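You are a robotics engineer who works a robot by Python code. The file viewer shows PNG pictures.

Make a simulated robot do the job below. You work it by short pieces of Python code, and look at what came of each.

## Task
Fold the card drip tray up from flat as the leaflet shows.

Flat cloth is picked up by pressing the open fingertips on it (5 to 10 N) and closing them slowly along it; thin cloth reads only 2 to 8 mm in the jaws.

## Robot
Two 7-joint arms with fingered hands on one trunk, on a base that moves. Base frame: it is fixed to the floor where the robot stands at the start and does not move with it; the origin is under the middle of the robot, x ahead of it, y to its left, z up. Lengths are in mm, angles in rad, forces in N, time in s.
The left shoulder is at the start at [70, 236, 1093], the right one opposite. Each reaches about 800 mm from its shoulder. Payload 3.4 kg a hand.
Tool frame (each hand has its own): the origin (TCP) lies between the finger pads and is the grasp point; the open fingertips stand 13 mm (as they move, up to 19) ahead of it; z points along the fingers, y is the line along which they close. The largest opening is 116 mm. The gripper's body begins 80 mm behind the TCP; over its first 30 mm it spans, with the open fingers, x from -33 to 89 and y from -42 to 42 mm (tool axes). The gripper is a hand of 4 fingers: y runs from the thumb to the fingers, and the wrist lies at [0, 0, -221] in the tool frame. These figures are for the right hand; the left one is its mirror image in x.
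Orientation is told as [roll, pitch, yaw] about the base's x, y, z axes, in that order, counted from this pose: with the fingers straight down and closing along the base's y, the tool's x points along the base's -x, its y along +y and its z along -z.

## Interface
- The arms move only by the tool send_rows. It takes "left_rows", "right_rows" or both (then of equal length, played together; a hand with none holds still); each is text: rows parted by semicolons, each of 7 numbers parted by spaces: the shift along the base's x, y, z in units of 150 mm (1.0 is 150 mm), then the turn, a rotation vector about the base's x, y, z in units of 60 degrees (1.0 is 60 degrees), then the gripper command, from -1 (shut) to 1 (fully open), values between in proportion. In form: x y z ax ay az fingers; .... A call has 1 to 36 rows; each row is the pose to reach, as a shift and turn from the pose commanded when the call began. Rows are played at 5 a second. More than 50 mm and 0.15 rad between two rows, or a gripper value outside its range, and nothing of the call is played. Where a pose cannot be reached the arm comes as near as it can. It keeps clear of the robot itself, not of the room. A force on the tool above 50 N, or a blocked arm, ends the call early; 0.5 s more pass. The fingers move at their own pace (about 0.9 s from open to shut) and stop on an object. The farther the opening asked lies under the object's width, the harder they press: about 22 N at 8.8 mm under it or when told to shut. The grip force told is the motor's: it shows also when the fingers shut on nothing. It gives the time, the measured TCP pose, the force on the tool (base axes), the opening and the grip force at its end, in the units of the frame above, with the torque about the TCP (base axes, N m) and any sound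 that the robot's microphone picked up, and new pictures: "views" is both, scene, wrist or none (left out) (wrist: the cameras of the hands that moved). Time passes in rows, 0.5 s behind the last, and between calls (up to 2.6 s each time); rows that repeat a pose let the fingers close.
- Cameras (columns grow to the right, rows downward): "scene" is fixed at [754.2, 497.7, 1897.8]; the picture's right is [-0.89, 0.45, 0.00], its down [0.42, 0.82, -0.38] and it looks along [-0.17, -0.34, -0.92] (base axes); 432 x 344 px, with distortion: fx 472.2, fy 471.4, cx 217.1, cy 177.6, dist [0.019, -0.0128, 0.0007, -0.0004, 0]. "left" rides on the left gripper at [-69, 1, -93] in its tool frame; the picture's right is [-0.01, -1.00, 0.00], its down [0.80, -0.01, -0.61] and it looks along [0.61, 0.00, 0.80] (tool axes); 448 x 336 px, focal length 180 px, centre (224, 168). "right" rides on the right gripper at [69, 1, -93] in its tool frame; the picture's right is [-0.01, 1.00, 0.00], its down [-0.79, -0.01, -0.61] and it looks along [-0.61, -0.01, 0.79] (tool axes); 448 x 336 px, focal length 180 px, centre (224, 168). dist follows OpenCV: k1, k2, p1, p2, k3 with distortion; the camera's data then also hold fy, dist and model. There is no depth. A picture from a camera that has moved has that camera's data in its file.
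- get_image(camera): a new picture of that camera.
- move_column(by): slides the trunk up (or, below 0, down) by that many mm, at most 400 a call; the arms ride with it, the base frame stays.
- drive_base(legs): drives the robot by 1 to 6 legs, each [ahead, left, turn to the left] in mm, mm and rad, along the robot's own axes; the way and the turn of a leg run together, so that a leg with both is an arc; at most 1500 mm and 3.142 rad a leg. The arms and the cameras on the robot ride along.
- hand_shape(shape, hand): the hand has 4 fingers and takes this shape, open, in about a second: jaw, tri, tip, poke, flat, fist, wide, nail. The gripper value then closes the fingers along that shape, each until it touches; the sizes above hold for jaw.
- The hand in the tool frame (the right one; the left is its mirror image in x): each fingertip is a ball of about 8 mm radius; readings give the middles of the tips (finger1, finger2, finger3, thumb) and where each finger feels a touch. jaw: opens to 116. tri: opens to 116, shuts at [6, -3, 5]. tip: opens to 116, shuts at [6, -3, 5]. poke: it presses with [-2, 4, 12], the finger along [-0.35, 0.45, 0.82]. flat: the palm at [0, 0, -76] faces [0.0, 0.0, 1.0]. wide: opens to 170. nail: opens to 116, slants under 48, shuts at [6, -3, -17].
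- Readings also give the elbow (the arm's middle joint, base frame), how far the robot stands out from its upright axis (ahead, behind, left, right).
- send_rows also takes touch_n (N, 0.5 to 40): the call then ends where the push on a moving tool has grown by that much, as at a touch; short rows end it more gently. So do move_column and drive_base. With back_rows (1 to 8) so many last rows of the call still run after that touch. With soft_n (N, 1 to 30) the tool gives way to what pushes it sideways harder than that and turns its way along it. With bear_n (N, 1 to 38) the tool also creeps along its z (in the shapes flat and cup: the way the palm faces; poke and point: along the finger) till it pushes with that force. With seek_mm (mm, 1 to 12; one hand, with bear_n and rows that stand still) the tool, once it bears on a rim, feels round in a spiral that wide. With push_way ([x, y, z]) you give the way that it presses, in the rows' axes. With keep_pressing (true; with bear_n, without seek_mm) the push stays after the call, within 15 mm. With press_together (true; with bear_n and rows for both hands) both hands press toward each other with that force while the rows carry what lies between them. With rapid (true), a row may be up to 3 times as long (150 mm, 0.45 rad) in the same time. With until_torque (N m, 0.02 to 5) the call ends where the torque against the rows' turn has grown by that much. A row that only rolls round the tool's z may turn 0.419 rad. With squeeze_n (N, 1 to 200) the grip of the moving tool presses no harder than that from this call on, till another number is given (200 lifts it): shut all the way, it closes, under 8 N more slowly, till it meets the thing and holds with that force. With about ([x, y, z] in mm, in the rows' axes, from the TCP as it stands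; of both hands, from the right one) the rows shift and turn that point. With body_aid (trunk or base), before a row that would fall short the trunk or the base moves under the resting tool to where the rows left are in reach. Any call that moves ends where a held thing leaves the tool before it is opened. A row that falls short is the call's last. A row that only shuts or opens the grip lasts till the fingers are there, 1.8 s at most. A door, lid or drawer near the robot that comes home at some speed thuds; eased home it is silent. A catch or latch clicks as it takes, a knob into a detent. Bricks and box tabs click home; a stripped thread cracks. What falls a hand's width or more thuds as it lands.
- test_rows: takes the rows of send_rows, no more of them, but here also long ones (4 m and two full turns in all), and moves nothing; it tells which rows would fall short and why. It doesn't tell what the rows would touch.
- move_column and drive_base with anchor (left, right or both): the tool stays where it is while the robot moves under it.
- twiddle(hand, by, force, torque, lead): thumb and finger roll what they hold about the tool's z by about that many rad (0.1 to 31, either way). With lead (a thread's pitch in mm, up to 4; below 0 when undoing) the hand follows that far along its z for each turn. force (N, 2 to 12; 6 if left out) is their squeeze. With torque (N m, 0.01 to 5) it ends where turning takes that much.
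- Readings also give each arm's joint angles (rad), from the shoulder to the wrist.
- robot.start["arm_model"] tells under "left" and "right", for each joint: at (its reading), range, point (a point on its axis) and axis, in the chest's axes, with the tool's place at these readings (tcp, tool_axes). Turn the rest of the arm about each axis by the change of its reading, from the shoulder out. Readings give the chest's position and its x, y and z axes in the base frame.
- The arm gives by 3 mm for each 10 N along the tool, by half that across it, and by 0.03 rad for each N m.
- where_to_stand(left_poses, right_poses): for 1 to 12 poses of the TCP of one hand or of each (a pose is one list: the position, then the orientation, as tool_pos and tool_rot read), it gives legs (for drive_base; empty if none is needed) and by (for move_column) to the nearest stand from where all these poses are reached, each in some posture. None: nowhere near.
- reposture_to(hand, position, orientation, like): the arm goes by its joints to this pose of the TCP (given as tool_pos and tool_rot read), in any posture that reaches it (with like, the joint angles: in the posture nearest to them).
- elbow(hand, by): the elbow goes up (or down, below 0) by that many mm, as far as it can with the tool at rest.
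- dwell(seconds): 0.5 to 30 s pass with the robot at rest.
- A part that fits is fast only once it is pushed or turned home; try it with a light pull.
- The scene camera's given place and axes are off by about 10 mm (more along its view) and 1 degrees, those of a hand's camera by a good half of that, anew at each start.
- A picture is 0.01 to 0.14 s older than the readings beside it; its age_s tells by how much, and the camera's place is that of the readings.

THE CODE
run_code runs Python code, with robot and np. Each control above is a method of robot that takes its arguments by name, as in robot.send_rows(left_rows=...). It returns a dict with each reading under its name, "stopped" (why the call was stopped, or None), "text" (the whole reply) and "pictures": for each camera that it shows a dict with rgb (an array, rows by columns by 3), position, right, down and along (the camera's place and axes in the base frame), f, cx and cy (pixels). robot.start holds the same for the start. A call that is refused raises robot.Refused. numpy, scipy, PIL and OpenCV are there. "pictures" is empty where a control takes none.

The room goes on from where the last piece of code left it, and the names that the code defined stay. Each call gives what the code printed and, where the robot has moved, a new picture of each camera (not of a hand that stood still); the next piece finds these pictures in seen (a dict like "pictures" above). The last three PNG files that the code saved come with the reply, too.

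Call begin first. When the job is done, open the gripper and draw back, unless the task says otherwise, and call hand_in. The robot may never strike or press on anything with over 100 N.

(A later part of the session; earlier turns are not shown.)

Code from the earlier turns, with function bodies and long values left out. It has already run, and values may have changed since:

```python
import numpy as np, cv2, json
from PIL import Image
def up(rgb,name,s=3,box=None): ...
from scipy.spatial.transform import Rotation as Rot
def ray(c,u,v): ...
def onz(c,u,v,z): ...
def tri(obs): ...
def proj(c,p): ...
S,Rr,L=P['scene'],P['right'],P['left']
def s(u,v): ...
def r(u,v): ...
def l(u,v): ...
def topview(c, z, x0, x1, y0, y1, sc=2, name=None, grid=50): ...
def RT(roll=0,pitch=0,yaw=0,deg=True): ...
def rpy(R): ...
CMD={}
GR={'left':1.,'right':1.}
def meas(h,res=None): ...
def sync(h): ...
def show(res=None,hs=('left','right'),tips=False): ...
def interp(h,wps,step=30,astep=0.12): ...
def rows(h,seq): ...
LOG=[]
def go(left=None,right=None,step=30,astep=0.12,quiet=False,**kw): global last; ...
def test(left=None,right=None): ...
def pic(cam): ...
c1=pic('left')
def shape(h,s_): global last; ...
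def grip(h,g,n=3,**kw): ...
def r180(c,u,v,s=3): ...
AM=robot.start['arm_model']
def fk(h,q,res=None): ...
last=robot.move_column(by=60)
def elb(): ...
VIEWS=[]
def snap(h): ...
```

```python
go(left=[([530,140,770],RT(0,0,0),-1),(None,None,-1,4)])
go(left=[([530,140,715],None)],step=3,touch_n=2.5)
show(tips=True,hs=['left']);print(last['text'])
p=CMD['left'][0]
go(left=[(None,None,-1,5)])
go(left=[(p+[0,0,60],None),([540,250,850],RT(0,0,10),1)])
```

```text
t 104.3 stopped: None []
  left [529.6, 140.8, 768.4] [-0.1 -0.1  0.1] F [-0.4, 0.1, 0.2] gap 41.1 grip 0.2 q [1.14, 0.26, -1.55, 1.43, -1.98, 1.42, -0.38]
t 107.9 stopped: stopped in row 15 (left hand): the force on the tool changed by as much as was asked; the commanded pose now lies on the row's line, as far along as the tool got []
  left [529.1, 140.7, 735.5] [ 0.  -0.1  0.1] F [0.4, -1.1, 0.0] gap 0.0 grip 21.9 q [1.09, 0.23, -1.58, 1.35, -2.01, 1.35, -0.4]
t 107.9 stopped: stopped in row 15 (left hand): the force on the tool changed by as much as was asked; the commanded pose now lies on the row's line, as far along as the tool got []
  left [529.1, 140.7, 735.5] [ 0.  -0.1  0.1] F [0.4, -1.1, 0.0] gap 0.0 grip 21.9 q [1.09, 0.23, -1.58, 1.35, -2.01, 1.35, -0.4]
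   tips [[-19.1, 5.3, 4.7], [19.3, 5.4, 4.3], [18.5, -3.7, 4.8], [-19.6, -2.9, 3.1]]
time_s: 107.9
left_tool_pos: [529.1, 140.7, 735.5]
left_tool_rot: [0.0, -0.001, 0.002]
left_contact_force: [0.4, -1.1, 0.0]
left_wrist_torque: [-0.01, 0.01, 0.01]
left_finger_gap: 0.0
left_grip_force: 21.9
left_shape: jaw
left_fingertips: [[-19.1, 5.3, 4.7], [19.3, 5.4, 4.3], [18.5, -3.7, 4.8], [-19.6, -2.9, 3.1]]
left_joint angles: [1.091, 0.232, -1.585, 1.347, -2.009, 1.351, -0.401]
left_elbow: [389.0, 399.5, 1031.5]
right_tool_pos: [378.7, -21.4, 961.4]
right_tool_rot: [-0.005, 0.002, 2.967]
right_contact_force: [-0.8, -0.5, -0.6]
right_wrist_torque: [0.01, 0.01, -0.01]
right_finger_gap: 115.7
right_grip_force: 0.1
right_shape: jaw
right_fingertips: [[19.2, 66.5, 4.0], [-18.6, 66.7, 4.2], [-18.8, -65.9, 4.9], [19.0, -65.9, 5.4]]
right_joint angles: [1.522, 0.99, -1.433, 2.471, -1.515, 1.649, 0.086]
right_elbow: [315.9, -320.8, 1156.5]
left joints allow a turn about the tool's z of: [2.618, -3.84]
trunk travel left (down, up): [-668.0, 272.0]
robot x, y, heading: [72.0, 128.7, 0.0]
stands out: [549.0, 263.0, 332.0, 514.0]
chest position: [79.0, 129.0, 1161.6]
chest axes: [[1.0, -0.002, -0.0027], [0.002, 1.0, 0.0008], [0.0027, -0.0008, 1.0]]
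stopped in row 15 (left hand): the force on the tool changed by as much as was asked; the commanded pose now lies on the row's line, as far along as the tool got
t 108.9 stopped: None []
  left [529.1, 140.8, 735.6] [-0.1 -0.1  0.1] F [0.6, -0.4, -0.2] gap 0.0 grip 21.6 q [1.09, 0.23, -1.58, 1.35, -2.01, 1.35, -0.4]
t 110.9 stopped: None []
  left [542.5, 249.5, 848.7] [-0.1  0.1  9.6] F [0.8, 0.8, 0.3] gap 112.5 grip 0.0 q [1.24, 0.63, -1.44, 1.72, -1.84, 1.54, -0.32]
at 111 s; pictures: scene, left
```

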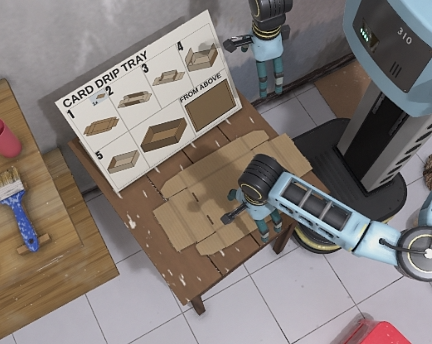

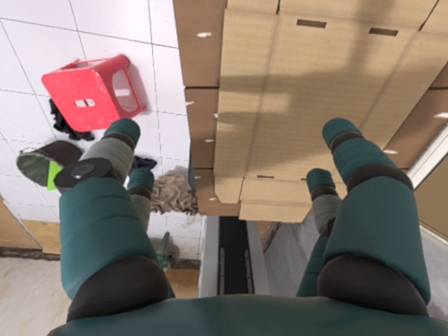

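```python
from scipy.optimize import least_squares
from scipy import ndimage as ndi
slots0=np.array([[437,92,722],[431,165,722],[631,110,722],[624,183,722.]])
def blob(c,p,win=9):
    uv=proj(c,p)[0];g=np.asarray(c['rgb']).astype(float)[:,:,0]
    H,W=g.shape
    if not(12<uv[0]<W-12 and 10<uv[1]<H-10): return None
    bg=ndi.median_filter(g,15);d=(bg-g)/np.maximum(bg,1)
    lab,n=ndi.label((d>0.2)&(bg>70))
    best=None
    for i in range(1,n+1):
        m=lab==i
        if m.sum()<5 or m.sum()>400: continue
        cy,cx=ndi.center_of_mass(m)
        dist=np.hypot(cx-uv[0],cy-uv[1])
        if dist<win and (best is None or dist<best[0]):
            mm=ndi.binary_dilation(m,iterations=1);w=np.clip(d-0.05,0,1)*mm
            cy,cx=ndi.center_of_mass(w);best=(dist,cx,cy)
    return best and best[1:]
obs=[]
for i,c in enumerate(VIEWS):
    for j,p in enumerate(slots0):
        b=blob(c,p,12)
        if b: obs.append((i,j,b));print(i,c['cam'],j,np.array(b),np.array(b)-proj(c,p)[0])
print(VIEWS[0].keys())
```

```text
0 right 0 [223.8  50.5] [-0.7 -2.4]
0 right 1 [274.4  45. ] [ 0.9 -2.5]
0 right 2 [232.2 158.3] [-1.5 -0.6]
0 right 3 [267.  155.7] [-0.9 -0.2]
1 right 0 [264.  119.5] [-2.2  1.8]
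1 right 1 [262.  160.8] [-2.1  1.6]
1 right 2 [132.8 131. ] [-3.7  0.5]
1 right 3 [149.4 169.1] [-3.6  0.3]
2 right 0 [231.7 147.3] [-4.2  0.4]
2 right 1 [186.4 150.7] [-5.   0.2]
3 right 0 [231.5 190.5] [-3.9  0.7]
3 right 1 [188.6 193.2] [-4.8  0.5]
3 right 2 [218.2  59.2] [-5.2  0.2]
3 right 3 [150.2  66.5] [-6.5 -0.8]
4 right 0 [312.7  69.8] [-2.9  1.5]
4 right 1 [300.  137.3] [-3.1  2.1]
4 right 2 [119.9  89.8] [-6.6 -0.6]
4 right 3 [145.4 149.8] [-5.6  0.4]
5 right 0 [216.4  71.4] [-1.2  0.7]
5 right 1 [281.7  90.4] [-0.  1.]
5 right 2 [189.4 197.4] [-2.5  0.5]
5 right 3 [231.6 204.7] [-2.4  0.8]
6 left 0 [174.2 165.9] [ 3.1 -4.3]
6 left 1 [162.3 127.4] [ 3.3 -5.2]
6 left 2 [285.8 158.6] [ 3.4 -4. ]
6 left 3 [292.1 117.8] [ 4.4 -4.6]
7 left 0 [157.6 145.8] [ 2.3 -5.9]
7 left 1 [136.6  85.8] [ 2.1 -8.1]
7 left 2 [309.5 135. ] [ 3.3 -5.8]
7 left 3 [324.5  69. ] [ 5.  -7.8]
8 left 0 [263.9 189.3] [ 1.4 -2.6]
8 left 1 [222.  191.6] [ 1.7 -2.5]
8 left 2 [274.1  59.9] [ 3.4 -3.2]
8 left 3 [206.3  66.1] [ 3.  -3.6]
9 left 0 [359.8  59. ] [ 3.5 -4.1]
9 left 1 [312.1 117.9] [ 2.8 -3.5]
9 left 3 [163.8  39.2] [ 3.2 -5.4]
10 left 0 [132.1  96.3] [ 6.2 -2.9]
10 left 1 [184.2  67.6] [ 6.2 -3.4]
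10 left 2 [207.2 197.8] [ 3.2 -2.8]
10 left 3 [245.4 185.4] [ 3.2 -2.6]
dict_keys(['position', 'right', 'down', 'along', 'f', 'cx', 'cy', 'age_s', 'rgb', 'tp', 'tR', 'cam'])
at 111 s; pictures: none, as the robot has not moved
```

```python
CAL={'left':np.zeros(6),'right':np.zeros(6),'scene':np.zeros(6)}
def corr(c,x=None):
    x=CAL[c['cam']] if x is None else x
    M=np.array([c['right'],c['down'],c['along']]).T
    M2=M@Rot.from_rotvec(x[3:]).as_matrix()
    d=dict(c);d['position']=np.array(c['position'])+M@x[:3];d['right'],d['down'],d['along']=M2.T
    return d
def res_(x):
    out=[];sl=np.c_[x[12:20].reshape(4,2),np.full(4,x[20])]
    for i,j,b in obs:
        c=VIEWS[i];cc=corr(c,x[:6] if c['cam']=='left' else x[6:12])
        out+=list((proj(cc,sl[j])[0]-b)/0.6)
    out+=list(x[:3]/5)+list(x[3:6]/0.012)+list(x[6:9]/5)+list(x[9:12]/0.012)+[(x[20]-722)/1.5]
    return np.array(out)
x0=np.r_[np.zeros(12),slots0[:,:2].ravel(),722]
f=least_squares(res_,x0,loss='soft_l1');x=f.x
print(np.round(x[:12],4).tolist(),x[12:],np.sqrt(np.mean(f.fun**2))*0.6)
CAL['left']=x[:6];CAL['right']=x[6:12];SL=np.c_[x[12:20].reshape(4,2),np.full(4,x[20])]
C0=SL.mean(0);d=(SL[2]+SL[3]-SL[0]-SL[1])/2;th0=np.degrees(np.arctan2(d[1],d[0]));print(C0,th0,np.linalg.norm(d),np.linalg.norm(SL[0]-SL[1]),np.linalg.norm(SL[2]-SL[3]))
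TR={'c':C0.copy(),'th':th0}
def W(u,v,h=0):
    a=np.radians(TR['th']);c=TR['c']
    return np.array([c[0]+u*np.cos(a)-v*np.sin(a),c[1]+u*np.sin(a)+v*np.cos(a),c[2]+h])
def UV(p):
    a=np.radians(TR['th']);d=np.array(p)-TR['c']
    return np.array([d[0]*np.cos(a)+d[1]*np.sin(a),-d[0]*np.sin(a)+d[1]*np.cos(a),d[2]])
def cardview(c,h=0,u0=-240,u1=240,v0=-150,v1=150,sc=3,name=None,grid=20):
    us=np.arange(u0,u1,1/sc);vs=np.arange(v1,v0,-1/sc)
    U,V=np.meshgrid(us,vs);a=np.radians(TR['th']);cc=TR['c']
    pts=np.stack([cc[0]+U.ravel()*np.cos(a)-V.ravel()*np.sin(a),cc[1]+U.ravel()*np.sin(a)+V.ravel()*np.cos(a),np.full(U.size,cc[2]+h)],1)
    uv=proj(c,pts).astype(np.float32);uv[((pts-c['position'])@c['along'])<1]=-10
    im=np.ascontiguousarray(cv2.remap(np.asarray(c['rgb']).astype(np.uint8),uv[:,0].reshape(U.shape),uv[:,1].reshape(U.shape),cv2.INTER_CUBIC))
    if grid:
        for u in np.arange(np.ceil(u0/grid)*grid,u1,grid):
            cv2.putText(im,str(int(u)),(int((u-u0)*sc)-10,12),0,.4,(255,255,0),1)
            for v in np.arange(np.ceil(v0/grid)*grid,v1,grid):
                cv2.drawMarker(im,(int((u-u0)*sc),int((v1-v)*sc)),(0,255,255),cv2.MARKER_CROSS,5,1)
        for v in np.arange(np.ceil(v0/grid)*grid,v1,grid):
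            cv2.putText(im,str(int(v)),(2,int((v1-v)*sc)+4),0,.4,(255,255,0),1)
    if name: Image.fromarray(im).save(name)
    return im
cardview(corr(VIEWS[1]),name='a.png');cardview(corr(VIEWS[6]),name='b.png');cardview(corr(VIEWS[4]),name='c.png')
```

```text
[-0.7061, 3.9248, 2.8818, -0.0024, -0.0174, 0.007, 5.4674, -2.8713, 6.7282, -0.0073, -0.0051, 0.0041] [437.6  96.2 432.4 168.5 628.5 110.4 623.2 182.5 722.5] 0.42769977719635566
[530.4 139.4 722.5] 4.234468621274006 191.35120040488667 72.4943448452392 72.3156069362124
at 111 s; pictures: a.png, b.png, c.png
```

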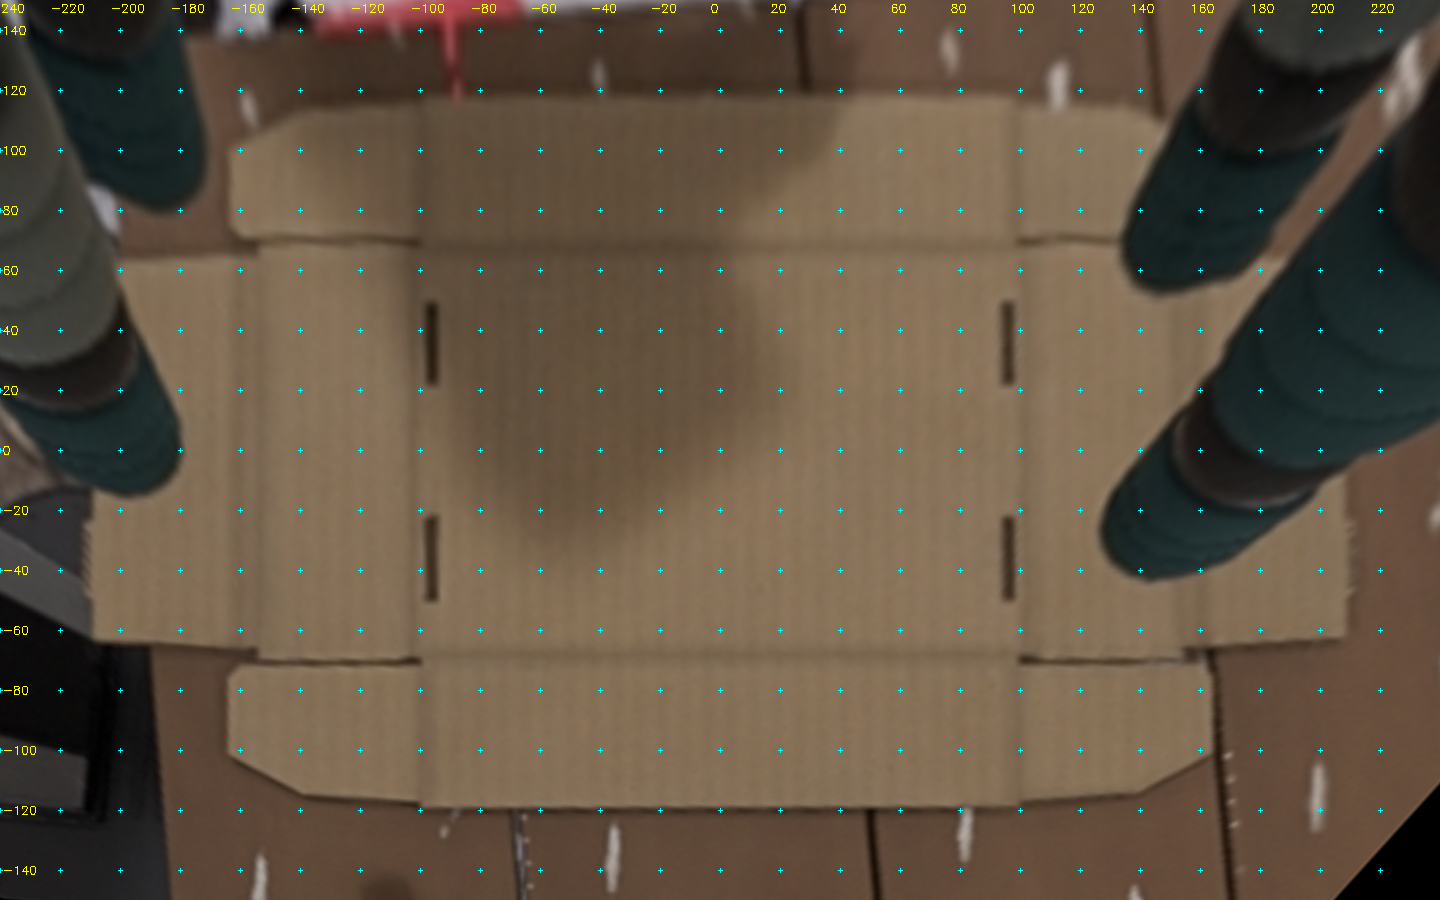

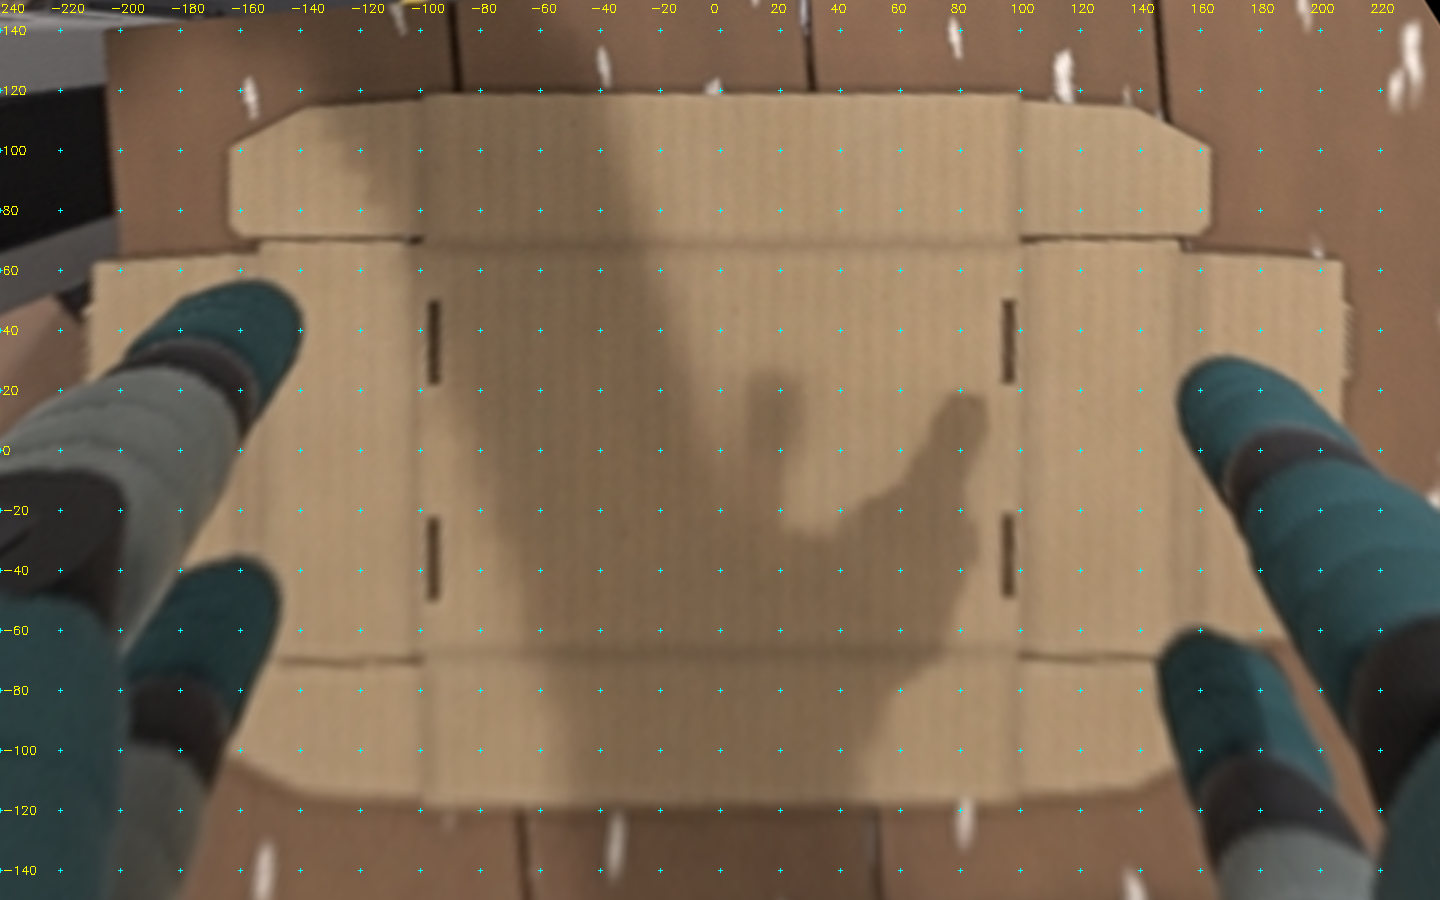

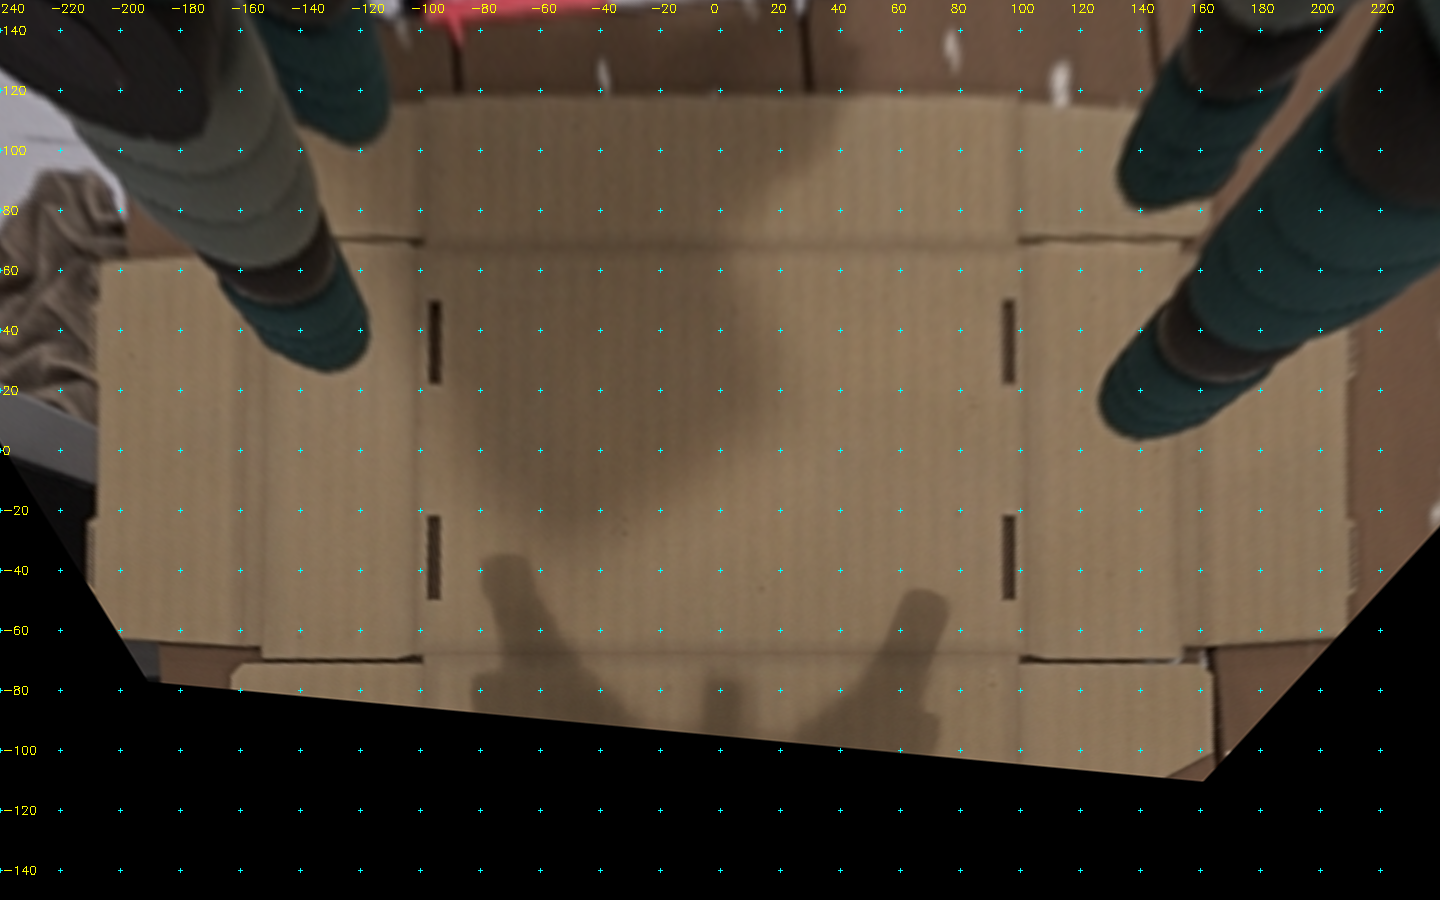

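```python
def ORI(yaw=0,lu=0,lv=0):
    return Rot.from_euler('z',TR['th'],degrees=True).as_matrix()@Rot.from_rotvec(np.radians([-lv,lu,0])).as_matrix()@RT(0,0,yaw)
def TP(R,p,tip): return np.array(p)-R@np.array(tip,float)
def tipsW(h,res=None):
    res=res or last;p,R=meas(h,res);return np.array([UV(p+R@np.array(t)) for t in res[h+'_fingertips']])
def hold(h,n=8,rowsn=6,**kw):
    global last
    last=robot.send_rows(**{h+'_rows':'; '.join(['0 0 0 0 0 0 %.4f'%GR[h]]*rowsn)},bear_n=n,keep_pressing=True,push_way=[0,0,-1],**kw)
    LOG.append(last['text']);sync(h);show(hs=[h]);print(tipsW(h))
go(left=[([540,330,860],ORI(0,0,5))])
Rh=ORI(90,0,-20)
ph=TP(Rh,W(0,-20,8),[19,0,5])
test(right=[(ph,Rh)])
go(right=[([450,50,900],RT(0,0,120)),(ph+[0,0,50],Rh),(ph+[0,0,4],Rh)])
print(tipsW('right'));elb()
hold('right',8)
print(last['text'])
```

```text
t 112.2 stopped: None []
  left [542.3, 329.5, 858.8] [-5.1 -0.1  4.4] F [0.0, 0.8, -0.1] gap 115.2 grip 0.1 q [1.21, 0.92, -1.37, 1.82, -1.76, 1.46, -0.61]
every row is in reach
right fingertips at the last pose, as now bent (base frame): [[464.0, 114.0, 731.0], [461.0, 150.0, 744.0], [593.0, 159.0, 744.0], [596.0, 124.0, 731.0]]
t 115.8 stopped: None []
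  right [529.3, 135.2, 745.1] [  0.2 -19.9  94. ] F [-0.5, 0.3, 0.9] gap 115.7 grip 0.2 q [1.06, 0.41, -1.55, 1.46, -1.82, 1.05, 0.95]
[[-68.  -20.6  12.5]
 [-68.1  15.   25.1]
 [ 64.5  15.1  24.2]
 [ 64.4 -20.3  10.9]]
elbows [326.3, 565.0, 1099.9] [376.7, -189.7, 1035.1] chest [78.8, 131.2, 1163.4]
t 117.3 stopped: None []
  right [528.7, 136.7, 737.8] [  0.  -19.8  94.2] F [0.9, -0.8, 8.5] gap 115.7 grip 0.0 q [1.05, 0.39, -1.56, 1.43, -1.82, 1.04, 0.94]
[[-68.5 -18.9   5.1]
 [-68.6  16.4  17.6]
 [ 64.   16.7  17. ]
 [ 63.7 -18.1   4.2]]
time_s: 117.3
left_tool_pos: [541.9, 329.3, 858.0]
left_tool_rot: [-0.087, -0.003, 0.076]
left_contact_force: [1.3, 0.3, -0.1]
left_mean force: [-0.11, 0.13, 0.19]
left_wrist_torque: [0.02, 0.0, 0.01]
left_finger_gap: 115.2
left_grip_force: 0.1
left_shape: jaw
left_fingertips: [[-19.5, 65.8, 5.4], [18.3, 66.3, 4.7], [18.6, -66.1, 5.1], [-18.7, -65.8, 5.0]]
left_joint angles: [1.203, 0.916, -1.375, 1.817, -1.763, 1.456, -0.613]
left_elbow: [324.4, 566.3, 1098.2]
right_tool_pos: [528.7, 136.7, 737.8]
right_tool_rot: [0.0, -0.346, 1.644]
right_contact_force: [0.9, -0.8, 8.5]
right_mean force: [0.53, -0.18, 3.48]
right_still pressing with: 8
right_wrist_torque: [-0.19, 0.07, 0.0]
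right_finger_gap: 115.7
right_grip_force: 0.0
right_shape: jaw
right_fingertips: [[18.9, 66.6, 4.0], [-18.6, 66.7, 4.2], [-18.8, -65.9, 4.9], [18.3, -65.6, 5.2]]
right_touch: [[22.3, 70.9, 9.7], -, -, [22.3, -69.1, 10.0]]
right_joint angles: [1.051, 0.394, -1.557, 1.431, -1.824, 1.038, 0.935]
right_elbow: [373.5, -184.4, 1034.2]
right joints allow a turn about the tool's z of: [2.094, -3.84]
trunk travel left (down, up): [-668.0, 272.0]
robot x, y, heading: [71.9, 128.7, 0.0]
stands out: [560.0, 263.0, 506.0, 377.0]
chest position: [77.2, 131.2, 1164.0]
chest axes: [[1.0, -0.002, -0.0018], [0.002, 1.0, -0.0006], [0.0018, 0.0006, 1.0]]
at 117 s; pictures: scene, right, left
```

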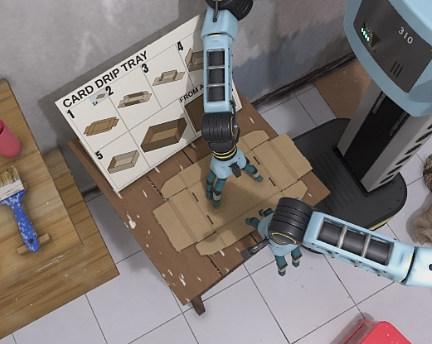

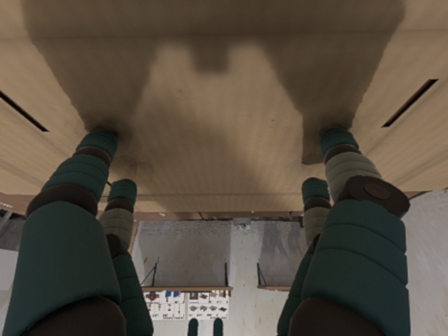

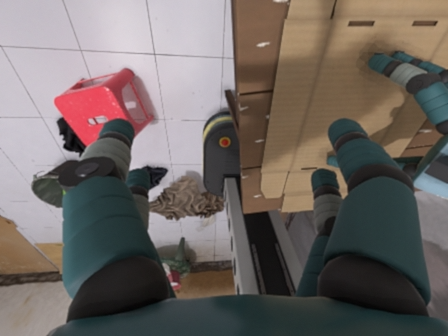

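```python
TR['c'][2]=721.0
S=dict(S);S['cam']='scene';c1=dict(c1);c1['cam']='left';Rr=dict(Rr);Rr['cam']='right'
pts=[(W(-95.7,-36),(1083,802)),(W(-95.7,36),(1162,909)),(W(95.7,-36),(777,986)),(W(95.7,36),(851,1098)),(W(208.5,-62.5),(563,1057)),(W(208.5,62.5),(690,1256)),(W(-208.5,-62.5),(1228,663)),(W(164,101),(808,1277)),(W(-164,-101),(1116,650)),(np.array([356.5,243.4,0]),(1192,1270)),(np.array([747.8,313.4,0]),(806,1576))]
def rs(x):
    cc=corr(S,x);o=[]
    for k,(p,(u,v)) in enumerate(pts): o+=list((proj(cc,p)[0]-np.array(s(u,v)[1:]))/(0.5 if k<9 else 4))
    return np.array(o+list(x[:3]/12)+list(x[3:]/0.02))
f=least_squares(rs,np.zeros(6));print(np.round(f.x,4).tolist(),f.fun);CAL['scene']=f.x
Sc=corr(S);c1c=corr(c1)
def s2(u,v): return (Sc,)+s(u,v)[1:]
LF=dict(TR=tri([s2(832,55),r180(c1c,855,212)]),BR=tri([s2(1012,542),r180(c1c,888,512)]),BL=tri([s2(385,968),r180(c1c,360,513)]),TL=tri([s2(73,513),(corr(Rr),)+r(512,958)[1:]]))
print(LF)
last=robot.elbow(hand='right',by=60);show();elb();print(last['text'][-400:])
```

```text
[-6.3213, 5.5902, 14.4707, -0.0194, 0.0017, 0.0271] [-0.1  0.3 -0.8 -0.3  0.6 -0.2  0.5 -0.2  0.6 -0.1 -0.4  1.1 -0.8  0.1 -0.9 -0.7  1.2 -0.   0.4 -0.4  0.2  0.3 -0.5  0.5  1.2 -1.   0.1  1.4]
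{'TR': (array([ 414.2, -206.6,  980.8]), [5.8, 5.8]), 'BR': (array([391.6, -59.3, 723. ]), [1.6, 1.6]), 'BL': (array([803.3,   1.9, 719.6]), [1.8, 1.8]), 'TL': (array([ 828.1, -141.6,  984.2]), [1.2, 1.2])}
t 118.3 stopped: None []
  left [542.1, 329.6, 858.1] [-5.  -0.2  4.4] F [-0.3, 0.0, 0.1] gap 115.2 grip 0.1 q [1.2, 0.92, -1.38, 1.82, -1.76, 1.46, -0.61]
  right [528.5, 136.9, 737.7] [  0.  -19.9  94.1] F [1.9, 0.0, 8.6] gap 115.7 grip 0.1 q [1.34, 0.35, -1.95, 1.43, -1.53, 0.8, 0.97]
elbows [321.8, 565.0, 1099.6] [401.5, -173.8, 1090.7] chest [77.5, 131.5, 1163.7]
3, 71.1, 10.1], -, -, [22.3, -69.1, 9.7]]
right_joint angles: [1.337, 0.346, -1.948, 1.431, -1.532, 0.796, 0.969]
right_elbow: [401.5, -173.8, 1090.7]
trunk travel left (down, up): [-668.0, 272.0]
robot x, y, heading: [72.0, 128.7, 0.0]
stands out: [561.0, 263.0, 506.0, 376.0]
chest position: [77.5, 131.5, 1163.7]
chest axes: [[1.0, -0.0019, -0.0021], [0.0019, 1.0, -0.0009], [0.0021, 0.0009, 1.0]]
at 118 s; pictures: scene
```

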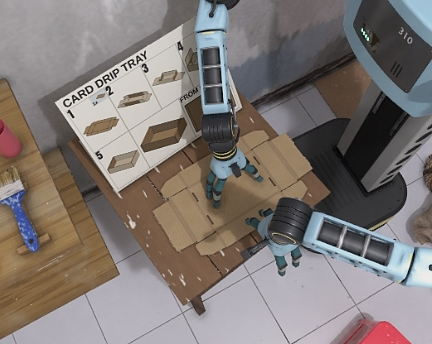

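```python
last=robot.move_column(by=80,anchor='both');show();elb();sync('left');sync('right');print('still' in last['text'])
LFa,LFb=np.array([414,-205,983.]),np.array([828,-142,984.])
def segd(a,b,c,d):
    t=np.linspace(0,1,25)[:,None];A=a+(b-a)*t;B=c+(d-c)*t
    return np.min(np.linalg.norm(A[:,None]-B[None],axis=2))
def clear():
    p,R,q=fk('right',last['right_joint angles'])
    print('right arm axis to leaflet top: %.0f'%min(segd(q[1],q[3],LFa,LFb),segd(q[3],q[5],LFa,LFb),segd(q[5],p,LFa,LFb)))
clear()
shape('left','nail');grip('left',-0.25,6)
Rn=ORI(0,0,4)
tipn=[0,27,-14.5]
pn=TP(Rn,W(0,133,20),tipn)
go(left=[(pn+[0,0,40],Rn),(pn,Rn)]);print(tipsW('left'))
```

```text
t 120.0 stopped: None []
  left [540.5, 329.9, 858.6] [-5.  -0.1  4.4] F [-0.8, 0.7, 0.4] gap 115.2 grip 0.0 q [1.09, 0.86, -1.45, 1.7, -1.86, 1.3, -0.64]
  right [528.9, 136.4, 737.9] [  0.  -19.8  94.1] F [-0.2, -0.5, 10.1] gap 115.6 grip 0.2 q [1.16, 0.23, -1.97, 1.16, -1.51, 0.7, 0.81]
elbows [324.9, 552.9, 1153.2] [392.7, -144.6, 1123.5] chest [77.5, 131.0, 1239.8]
False
right arm axis to leaflet top: 145
nail [[-19.5, 65.8, 5.4], [18.3, 66.3, 4.7], [18.6, -66.1, 5.1], [-18.7, -65.8, 5.0]] 115.2
left -0.25 [[-19.4, 26.2, -15.2], [19.2, 26.6, -14.6], [18.6, -27.2, -14.1], [-19.1, -27.9, -14.4]] gap 43.6 grip 0.0
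t 126.3 stopped: None []
  left [525.2, 242.5, 727.6] [-4.1  0.   4. ] F [-1.1, 0.1, 0.3] gap 43.6 grip 0.1 q [0.91, 0.49, -1.57, 1.35, -2.06, 1.1, -0.55]
[[ 21.9 130.3  19.9]
 [-16.7 130.9  19.3]
 [-16.3  77.2  22.6]
 [ 21.4  76.3  22.9]]
at 126 s; pictures: scene, left
```

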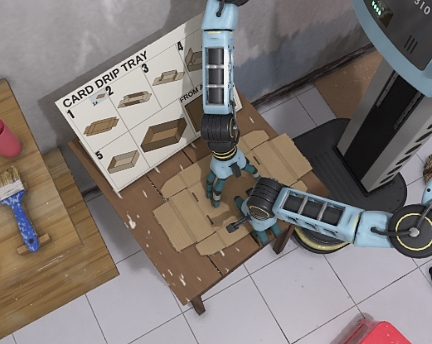

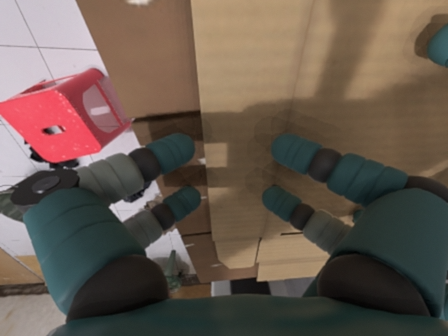

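```python
def vec(du=0,dv=0,dh=0): return W(du,dv,dh)-W(0,0,0)
def rel(h,du=0,dv=0,dh=0): return CMD[h][0]+vec(du,dv,dh)
def touch(h): 
    print('touch',last.get(h+'_touch'),'mean',last.get(h+'_mean force'))
def two(name='a.png',cams=('left','right'),s=2):
    cs=[snap(c) for c in cams]
    up(np.hstack([np.rot90(c['rgb'],2) for c in cs]),name,s);return cs
go(left=[(rel('left',0,3,-8),None)])
go(left=[(None,None,None,8)],bear_n=3,push_way=[0,0,-1]);sync('left');print(tipsW('left'));touch('left')
two('a.png')
go(left=[(rel('left',0,-12,0),None,None,8),(None,None,None,2)],bear_n=3,push_way=[0,0,-1]);sync('left');print(tipsW('left'));touch('left');show(hs=['right'])
two('b.png')
```

```text
t 127.1 stopped: None []
  left [524.4, 245.9, 720.1] [-4.1  0.   4. ] F [0.1, -0.5, -0.5] gap 43.6 grip 0.1 q [0.9, 0.49, -1.57, 1.33, -2.06, 1.08, -0.56]
t 129.2 stopped: None []
  left [523.6, 246.4, 715.0] [-4.  -0.1  4. ] F [-0.4, 0.9, 3.5] gap 43.5 grip 0.0 q [0.89, 0.47, -1.58, 1.3, -2.07, 1.07, -0.56]
[[ 20.6 134.3   7.4]
 [-18.  134.8   6.7]
 [-17.6  81.1   9.9]
 [ 20.1  80.3  10.3]]
touch [[-17.7, 26.4, -5.9], [19.0, 26.5, -5.8], [19.2, -27.8, -5.5], None] mean [-0.04, 0.4, 0.35]
t 131.5 stopped: None []
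  left [524.5, 234.2, 714.6] [-4.  -0.1  4. ] F [0.1, 2.3, 3.5] gap 43.9 grip 0.0 q [0.9, 0.44, -1.58, 1.28, -2.07, 1.08, -0.55]
[[ 20.2 123.3   5.7]
 [-18.3 123.7   7.2]
 [-18.   69.2  10.4]
 [ 20.1  68.1   9.9]]
touch [[-17.8, 26.1, -6.3], [19.1, 25.6, -5.3], None, None] mean [-0.12, 1.29, 2.83]
t 131.5 stopped: None []
  right [530.0, 135.4, 739.1] [  0.  -19.7  94.1] F [-0.4, -0.1, 9.8] gap 115.8 grip 0.0 q [1.16, 0.23, -1.97, 1.16, -1.51, 0.7, 0.82]
at 132 s; pictures: scene, left, a.png, b.png
```

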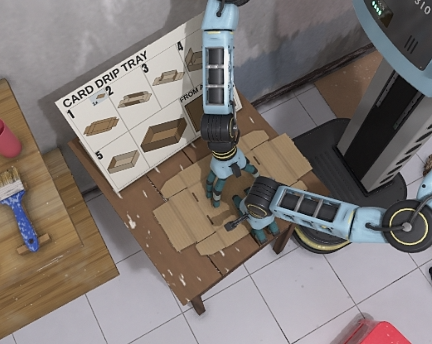

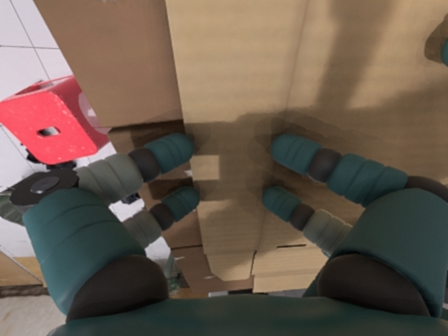

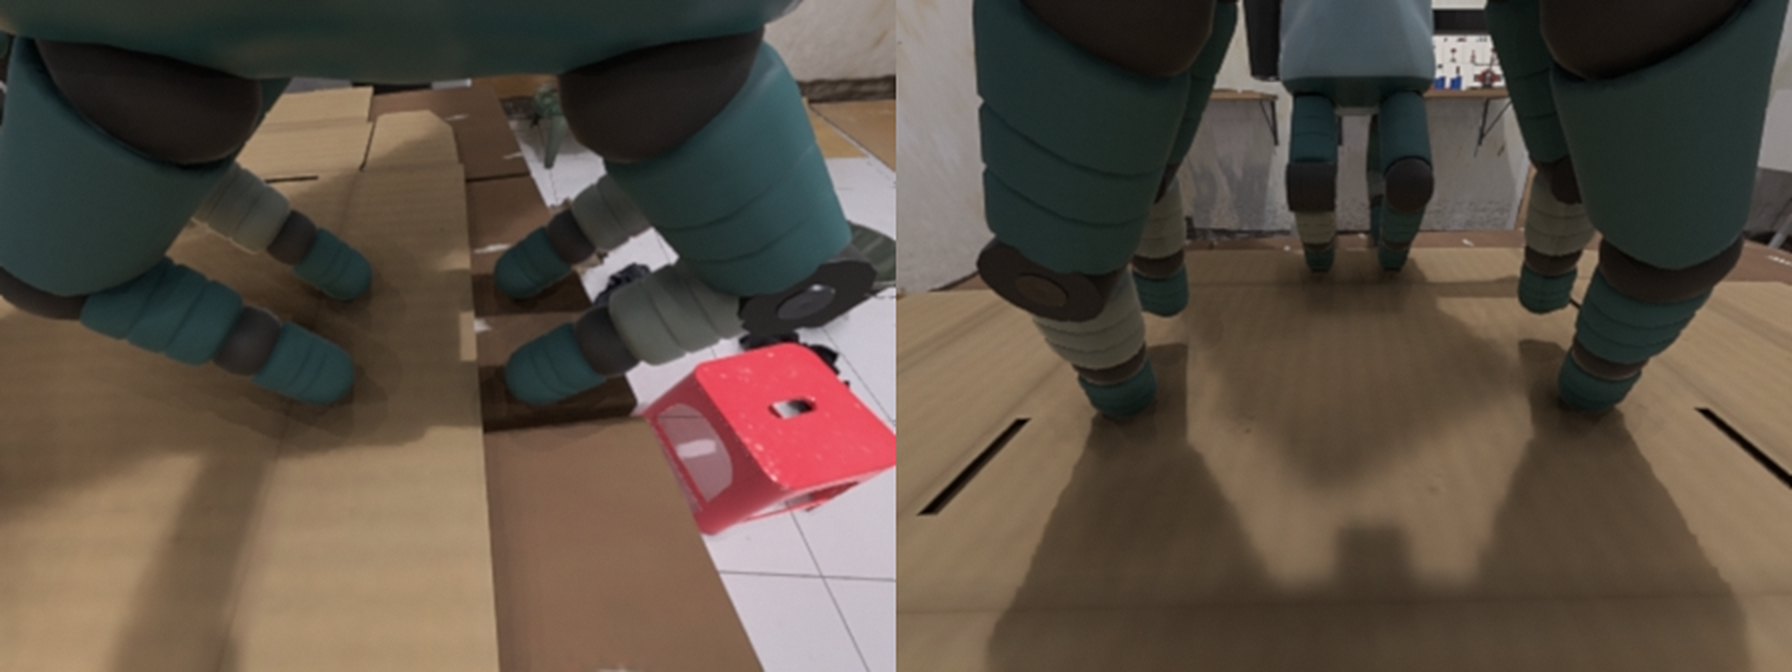

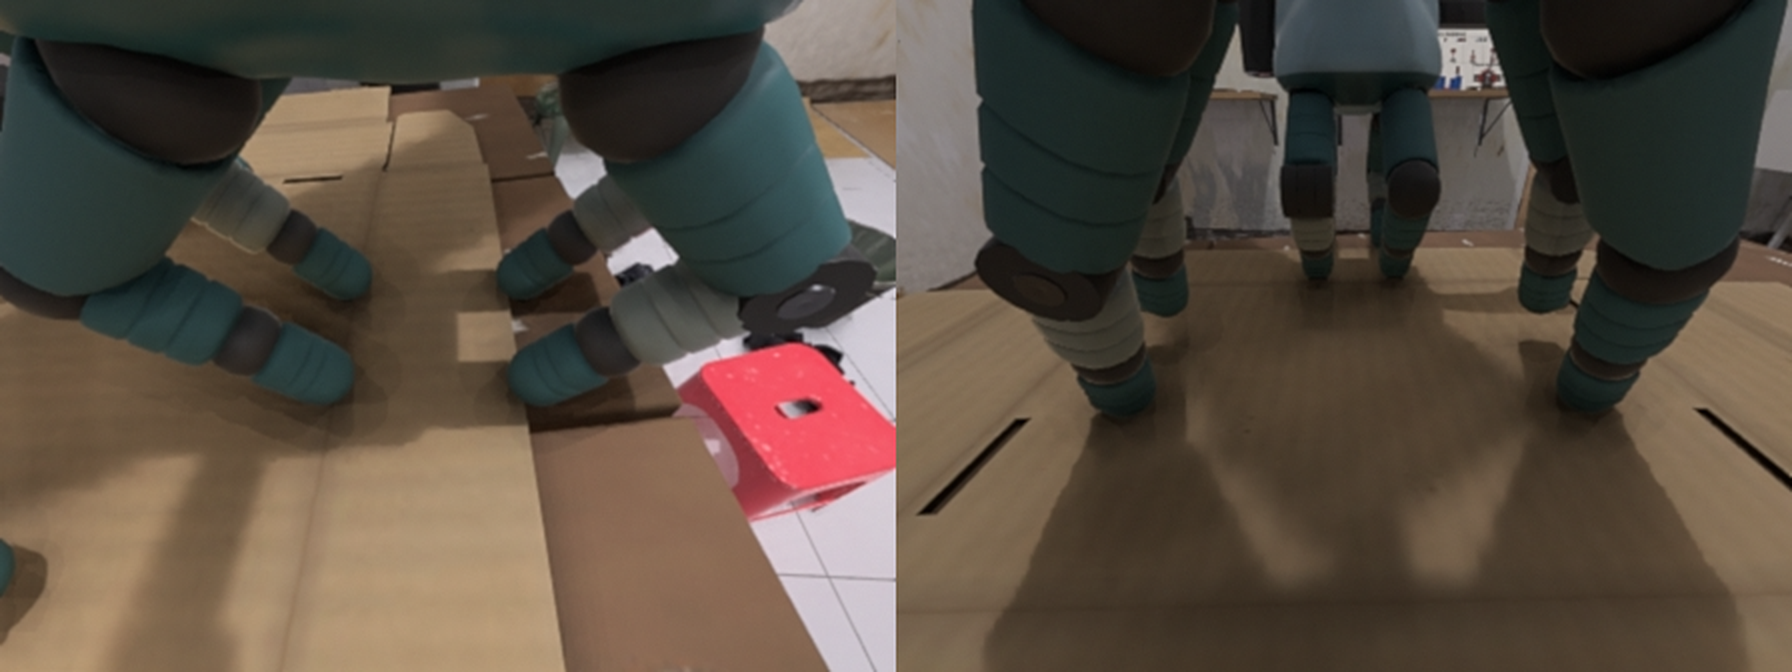

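```python
for k in range(2):
    go(left=[(rel('left',0,-3,0),None,None,4),(None,None,None,3)],bear_n=3,push_way=[0,0,-1]);sync('left');print(tipsW('left'));touch('left');show(hs=['right'])
    cs=two('ab'[k]+'.png')
```

```text
t 133.6 stopped: None []
  left [523.9, 230.6, 716.3] [-3.8 -0.1  4.1] F [-0.8, 3.2, 5.3] gap 44.3 grip 0.0 q [0.9, 0.43, -1.58, 1.28, -2.07, 1.08, -0.55]
[[ 19.3 119.8   7.5]
 [-19.3 120.5   7. ]
 [-18.9  65.6  12. ]
 [ 19.2  64.5  11.6]]
touch [[-18.8, 26.9, -7.3], [19.4, 27.1, -7.4], None, None] mean [0.15, 3.93, 5.65]
t 133.6 stopped: None []
  right [530.3, 135.6, 739.0] [  0.1 -19.7  94.2] F [0.5, 0.3, 8.9] gap 115.3 grip 0.1 q [1.16, 0.23, -1.97, 1.16, -1.51, 0.7, 0.81]
t 135.5 stopped: None []
  left [526.4, 230.9, 716.6] [-3.7 -0.1  4.1] F [-0.1, 9.0, 4.3] gap 43.9 grip 0.2 q [0.9, 0.43, -1.58, 1.28, -2.07, 1.08, -0.54]
[[ 21.8 119.9   7.8]
 [-15.9 120.4   7.8]
 [-16.3  65.6  12.3]
 [ 21.8  64.6  11.8]]
touch [[-19.9, 27.0, -5.9], [17.1, 27.2, -5.5], None, None] mean [0.52, 7.63, 3.34]
t 135.5 stopped: None []
  right [530.2, 135.0, 739.1] [ -0.1 -19.4  94.3] F [-1.0, -3.4, 8.7] gap 116.0 grip 0.1 q [1.17, 0.23, -1.97, 1.17, -1.51, 0.7, 0.82]
at 135 s; pictures: scene, left, a.png, b.png
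```

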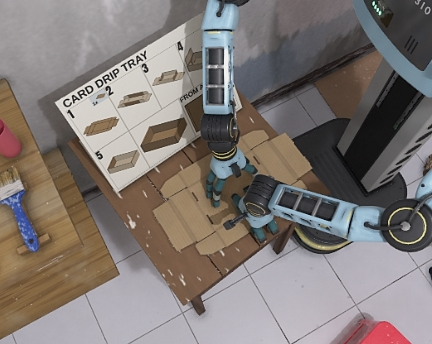

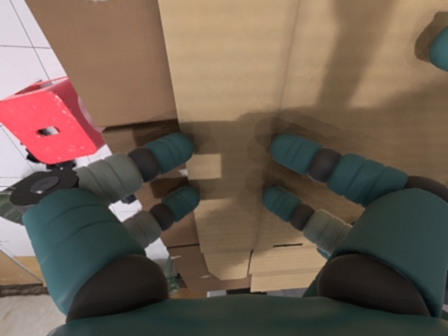

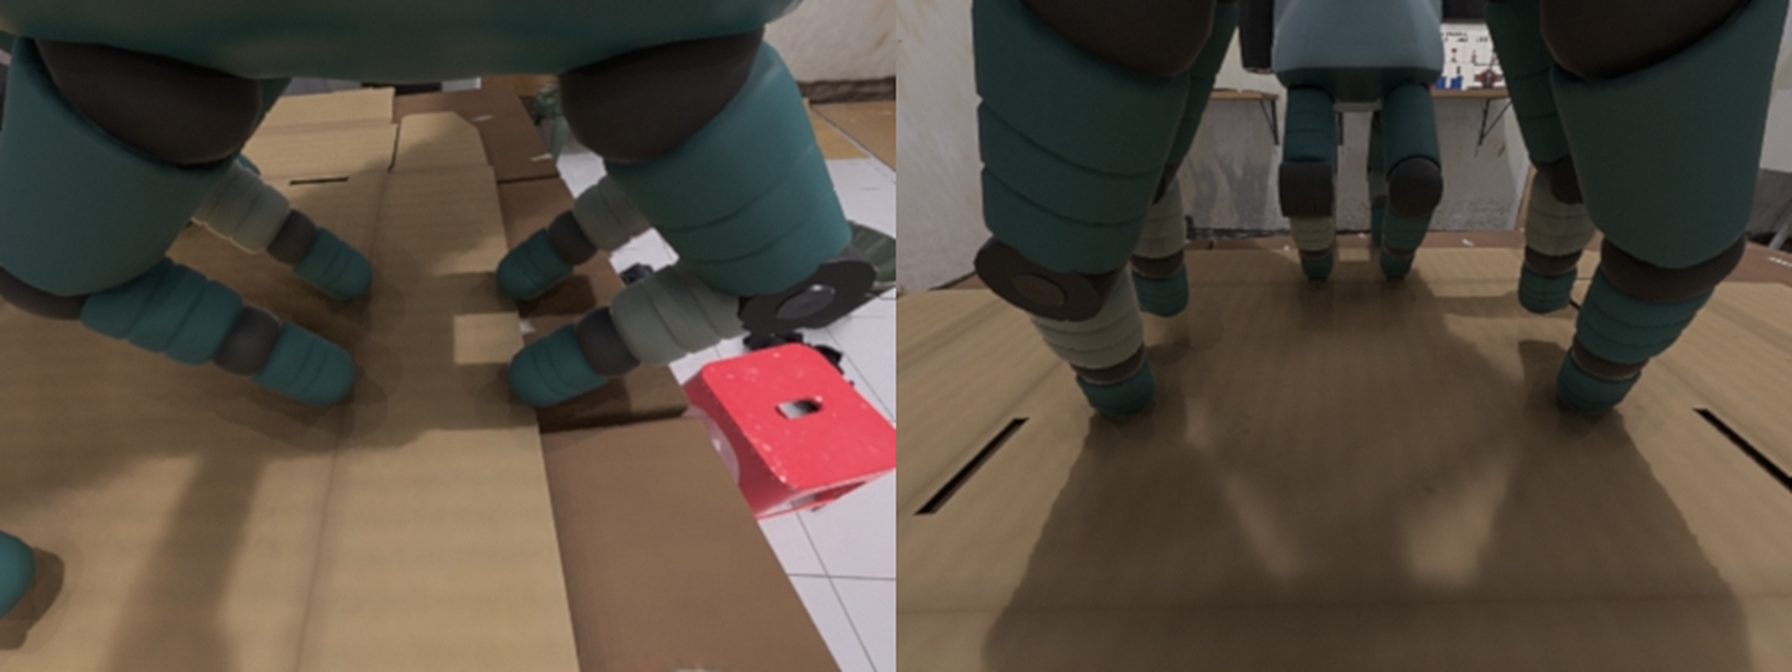

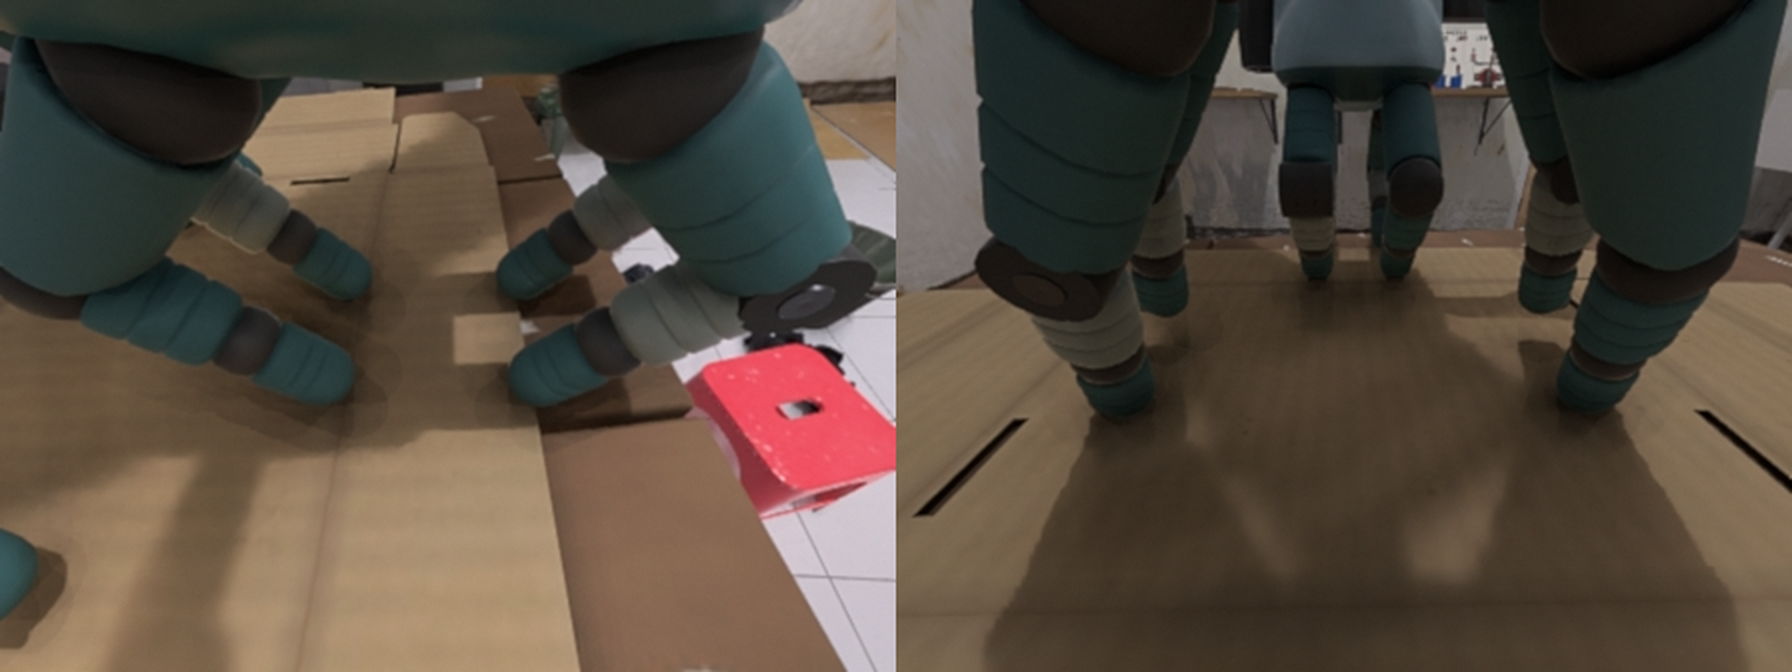

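```python
for k in range(2):
    go(left=[(rel('left',0,-0.3*k,4),None,None,4),(None,None,None,3)]);print(tipsW('left'));touch('left');show(hs=['right'])
    cs=two('ab'[k]+'.png')
```

```text
t 136.9 stopped: None []
  left [525.1, 229.5, 718.7] [-4.   0.1  4.1] F [0.8, 6.4, -1.3] gap 43.9 grip 0.0 q [0.9, 0.44, -1.57, 1.29, -2.07, 1.09, -0.54]
[[ 20.4 118.6   9.8]
 [-17.3 119.2   9.9]
 [-17.7  64.4  14.5]
 [ 20.4  63.4  14. ]]
touch [[-19.8, 27.3, -5.4], [16.7, 26.6, -6.3], None, None] mean [0.85, 6.99, -1.02]
t 136.9 stopped: None []
  right [529.3, 135.5, 738.4] [ -0.1 -19.4  94.3] F [-0.9, -2.3, 8.7] gap 115.9 grip 0.0 q [1.17, 0.24, -1.98, 1.17, -1.51, 0.7, 0.83]
t 138.7 stopped: None []
  left [525.2, 229.7, 721.9] [-4.1  0.1  4.1] F [-1.0, 6.6, -1.2] gap 43.6 grip 0.0 q [0.91, 0.44, -1.57, 1.3, -2.07, 1.09, -0.54]
[[ 20.9 119.8  14. ]
 [-17.1 118.5  14.2]
 [-17.6  64.6  17.8]
 [ 20.5  63.6  17.2]]
touch [[-19.7, 26.7, -6.1], [17.3, 26.2, -6.0], None, None] mean [0.29, 6.29, -1.64]
t 138.7 stopped: None []
  right [529.2, 135.3, 738.0] [ -0.1 -19.4  94.1] F [-1.7, -4.1, 10.3] gap 115.7 grip 0.0 q [1.17, 0.24, -1.98, 1.17, -1.51, 0.7, 0.83]
at 139 s; pictures: scene, left, a.png, b.png
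```

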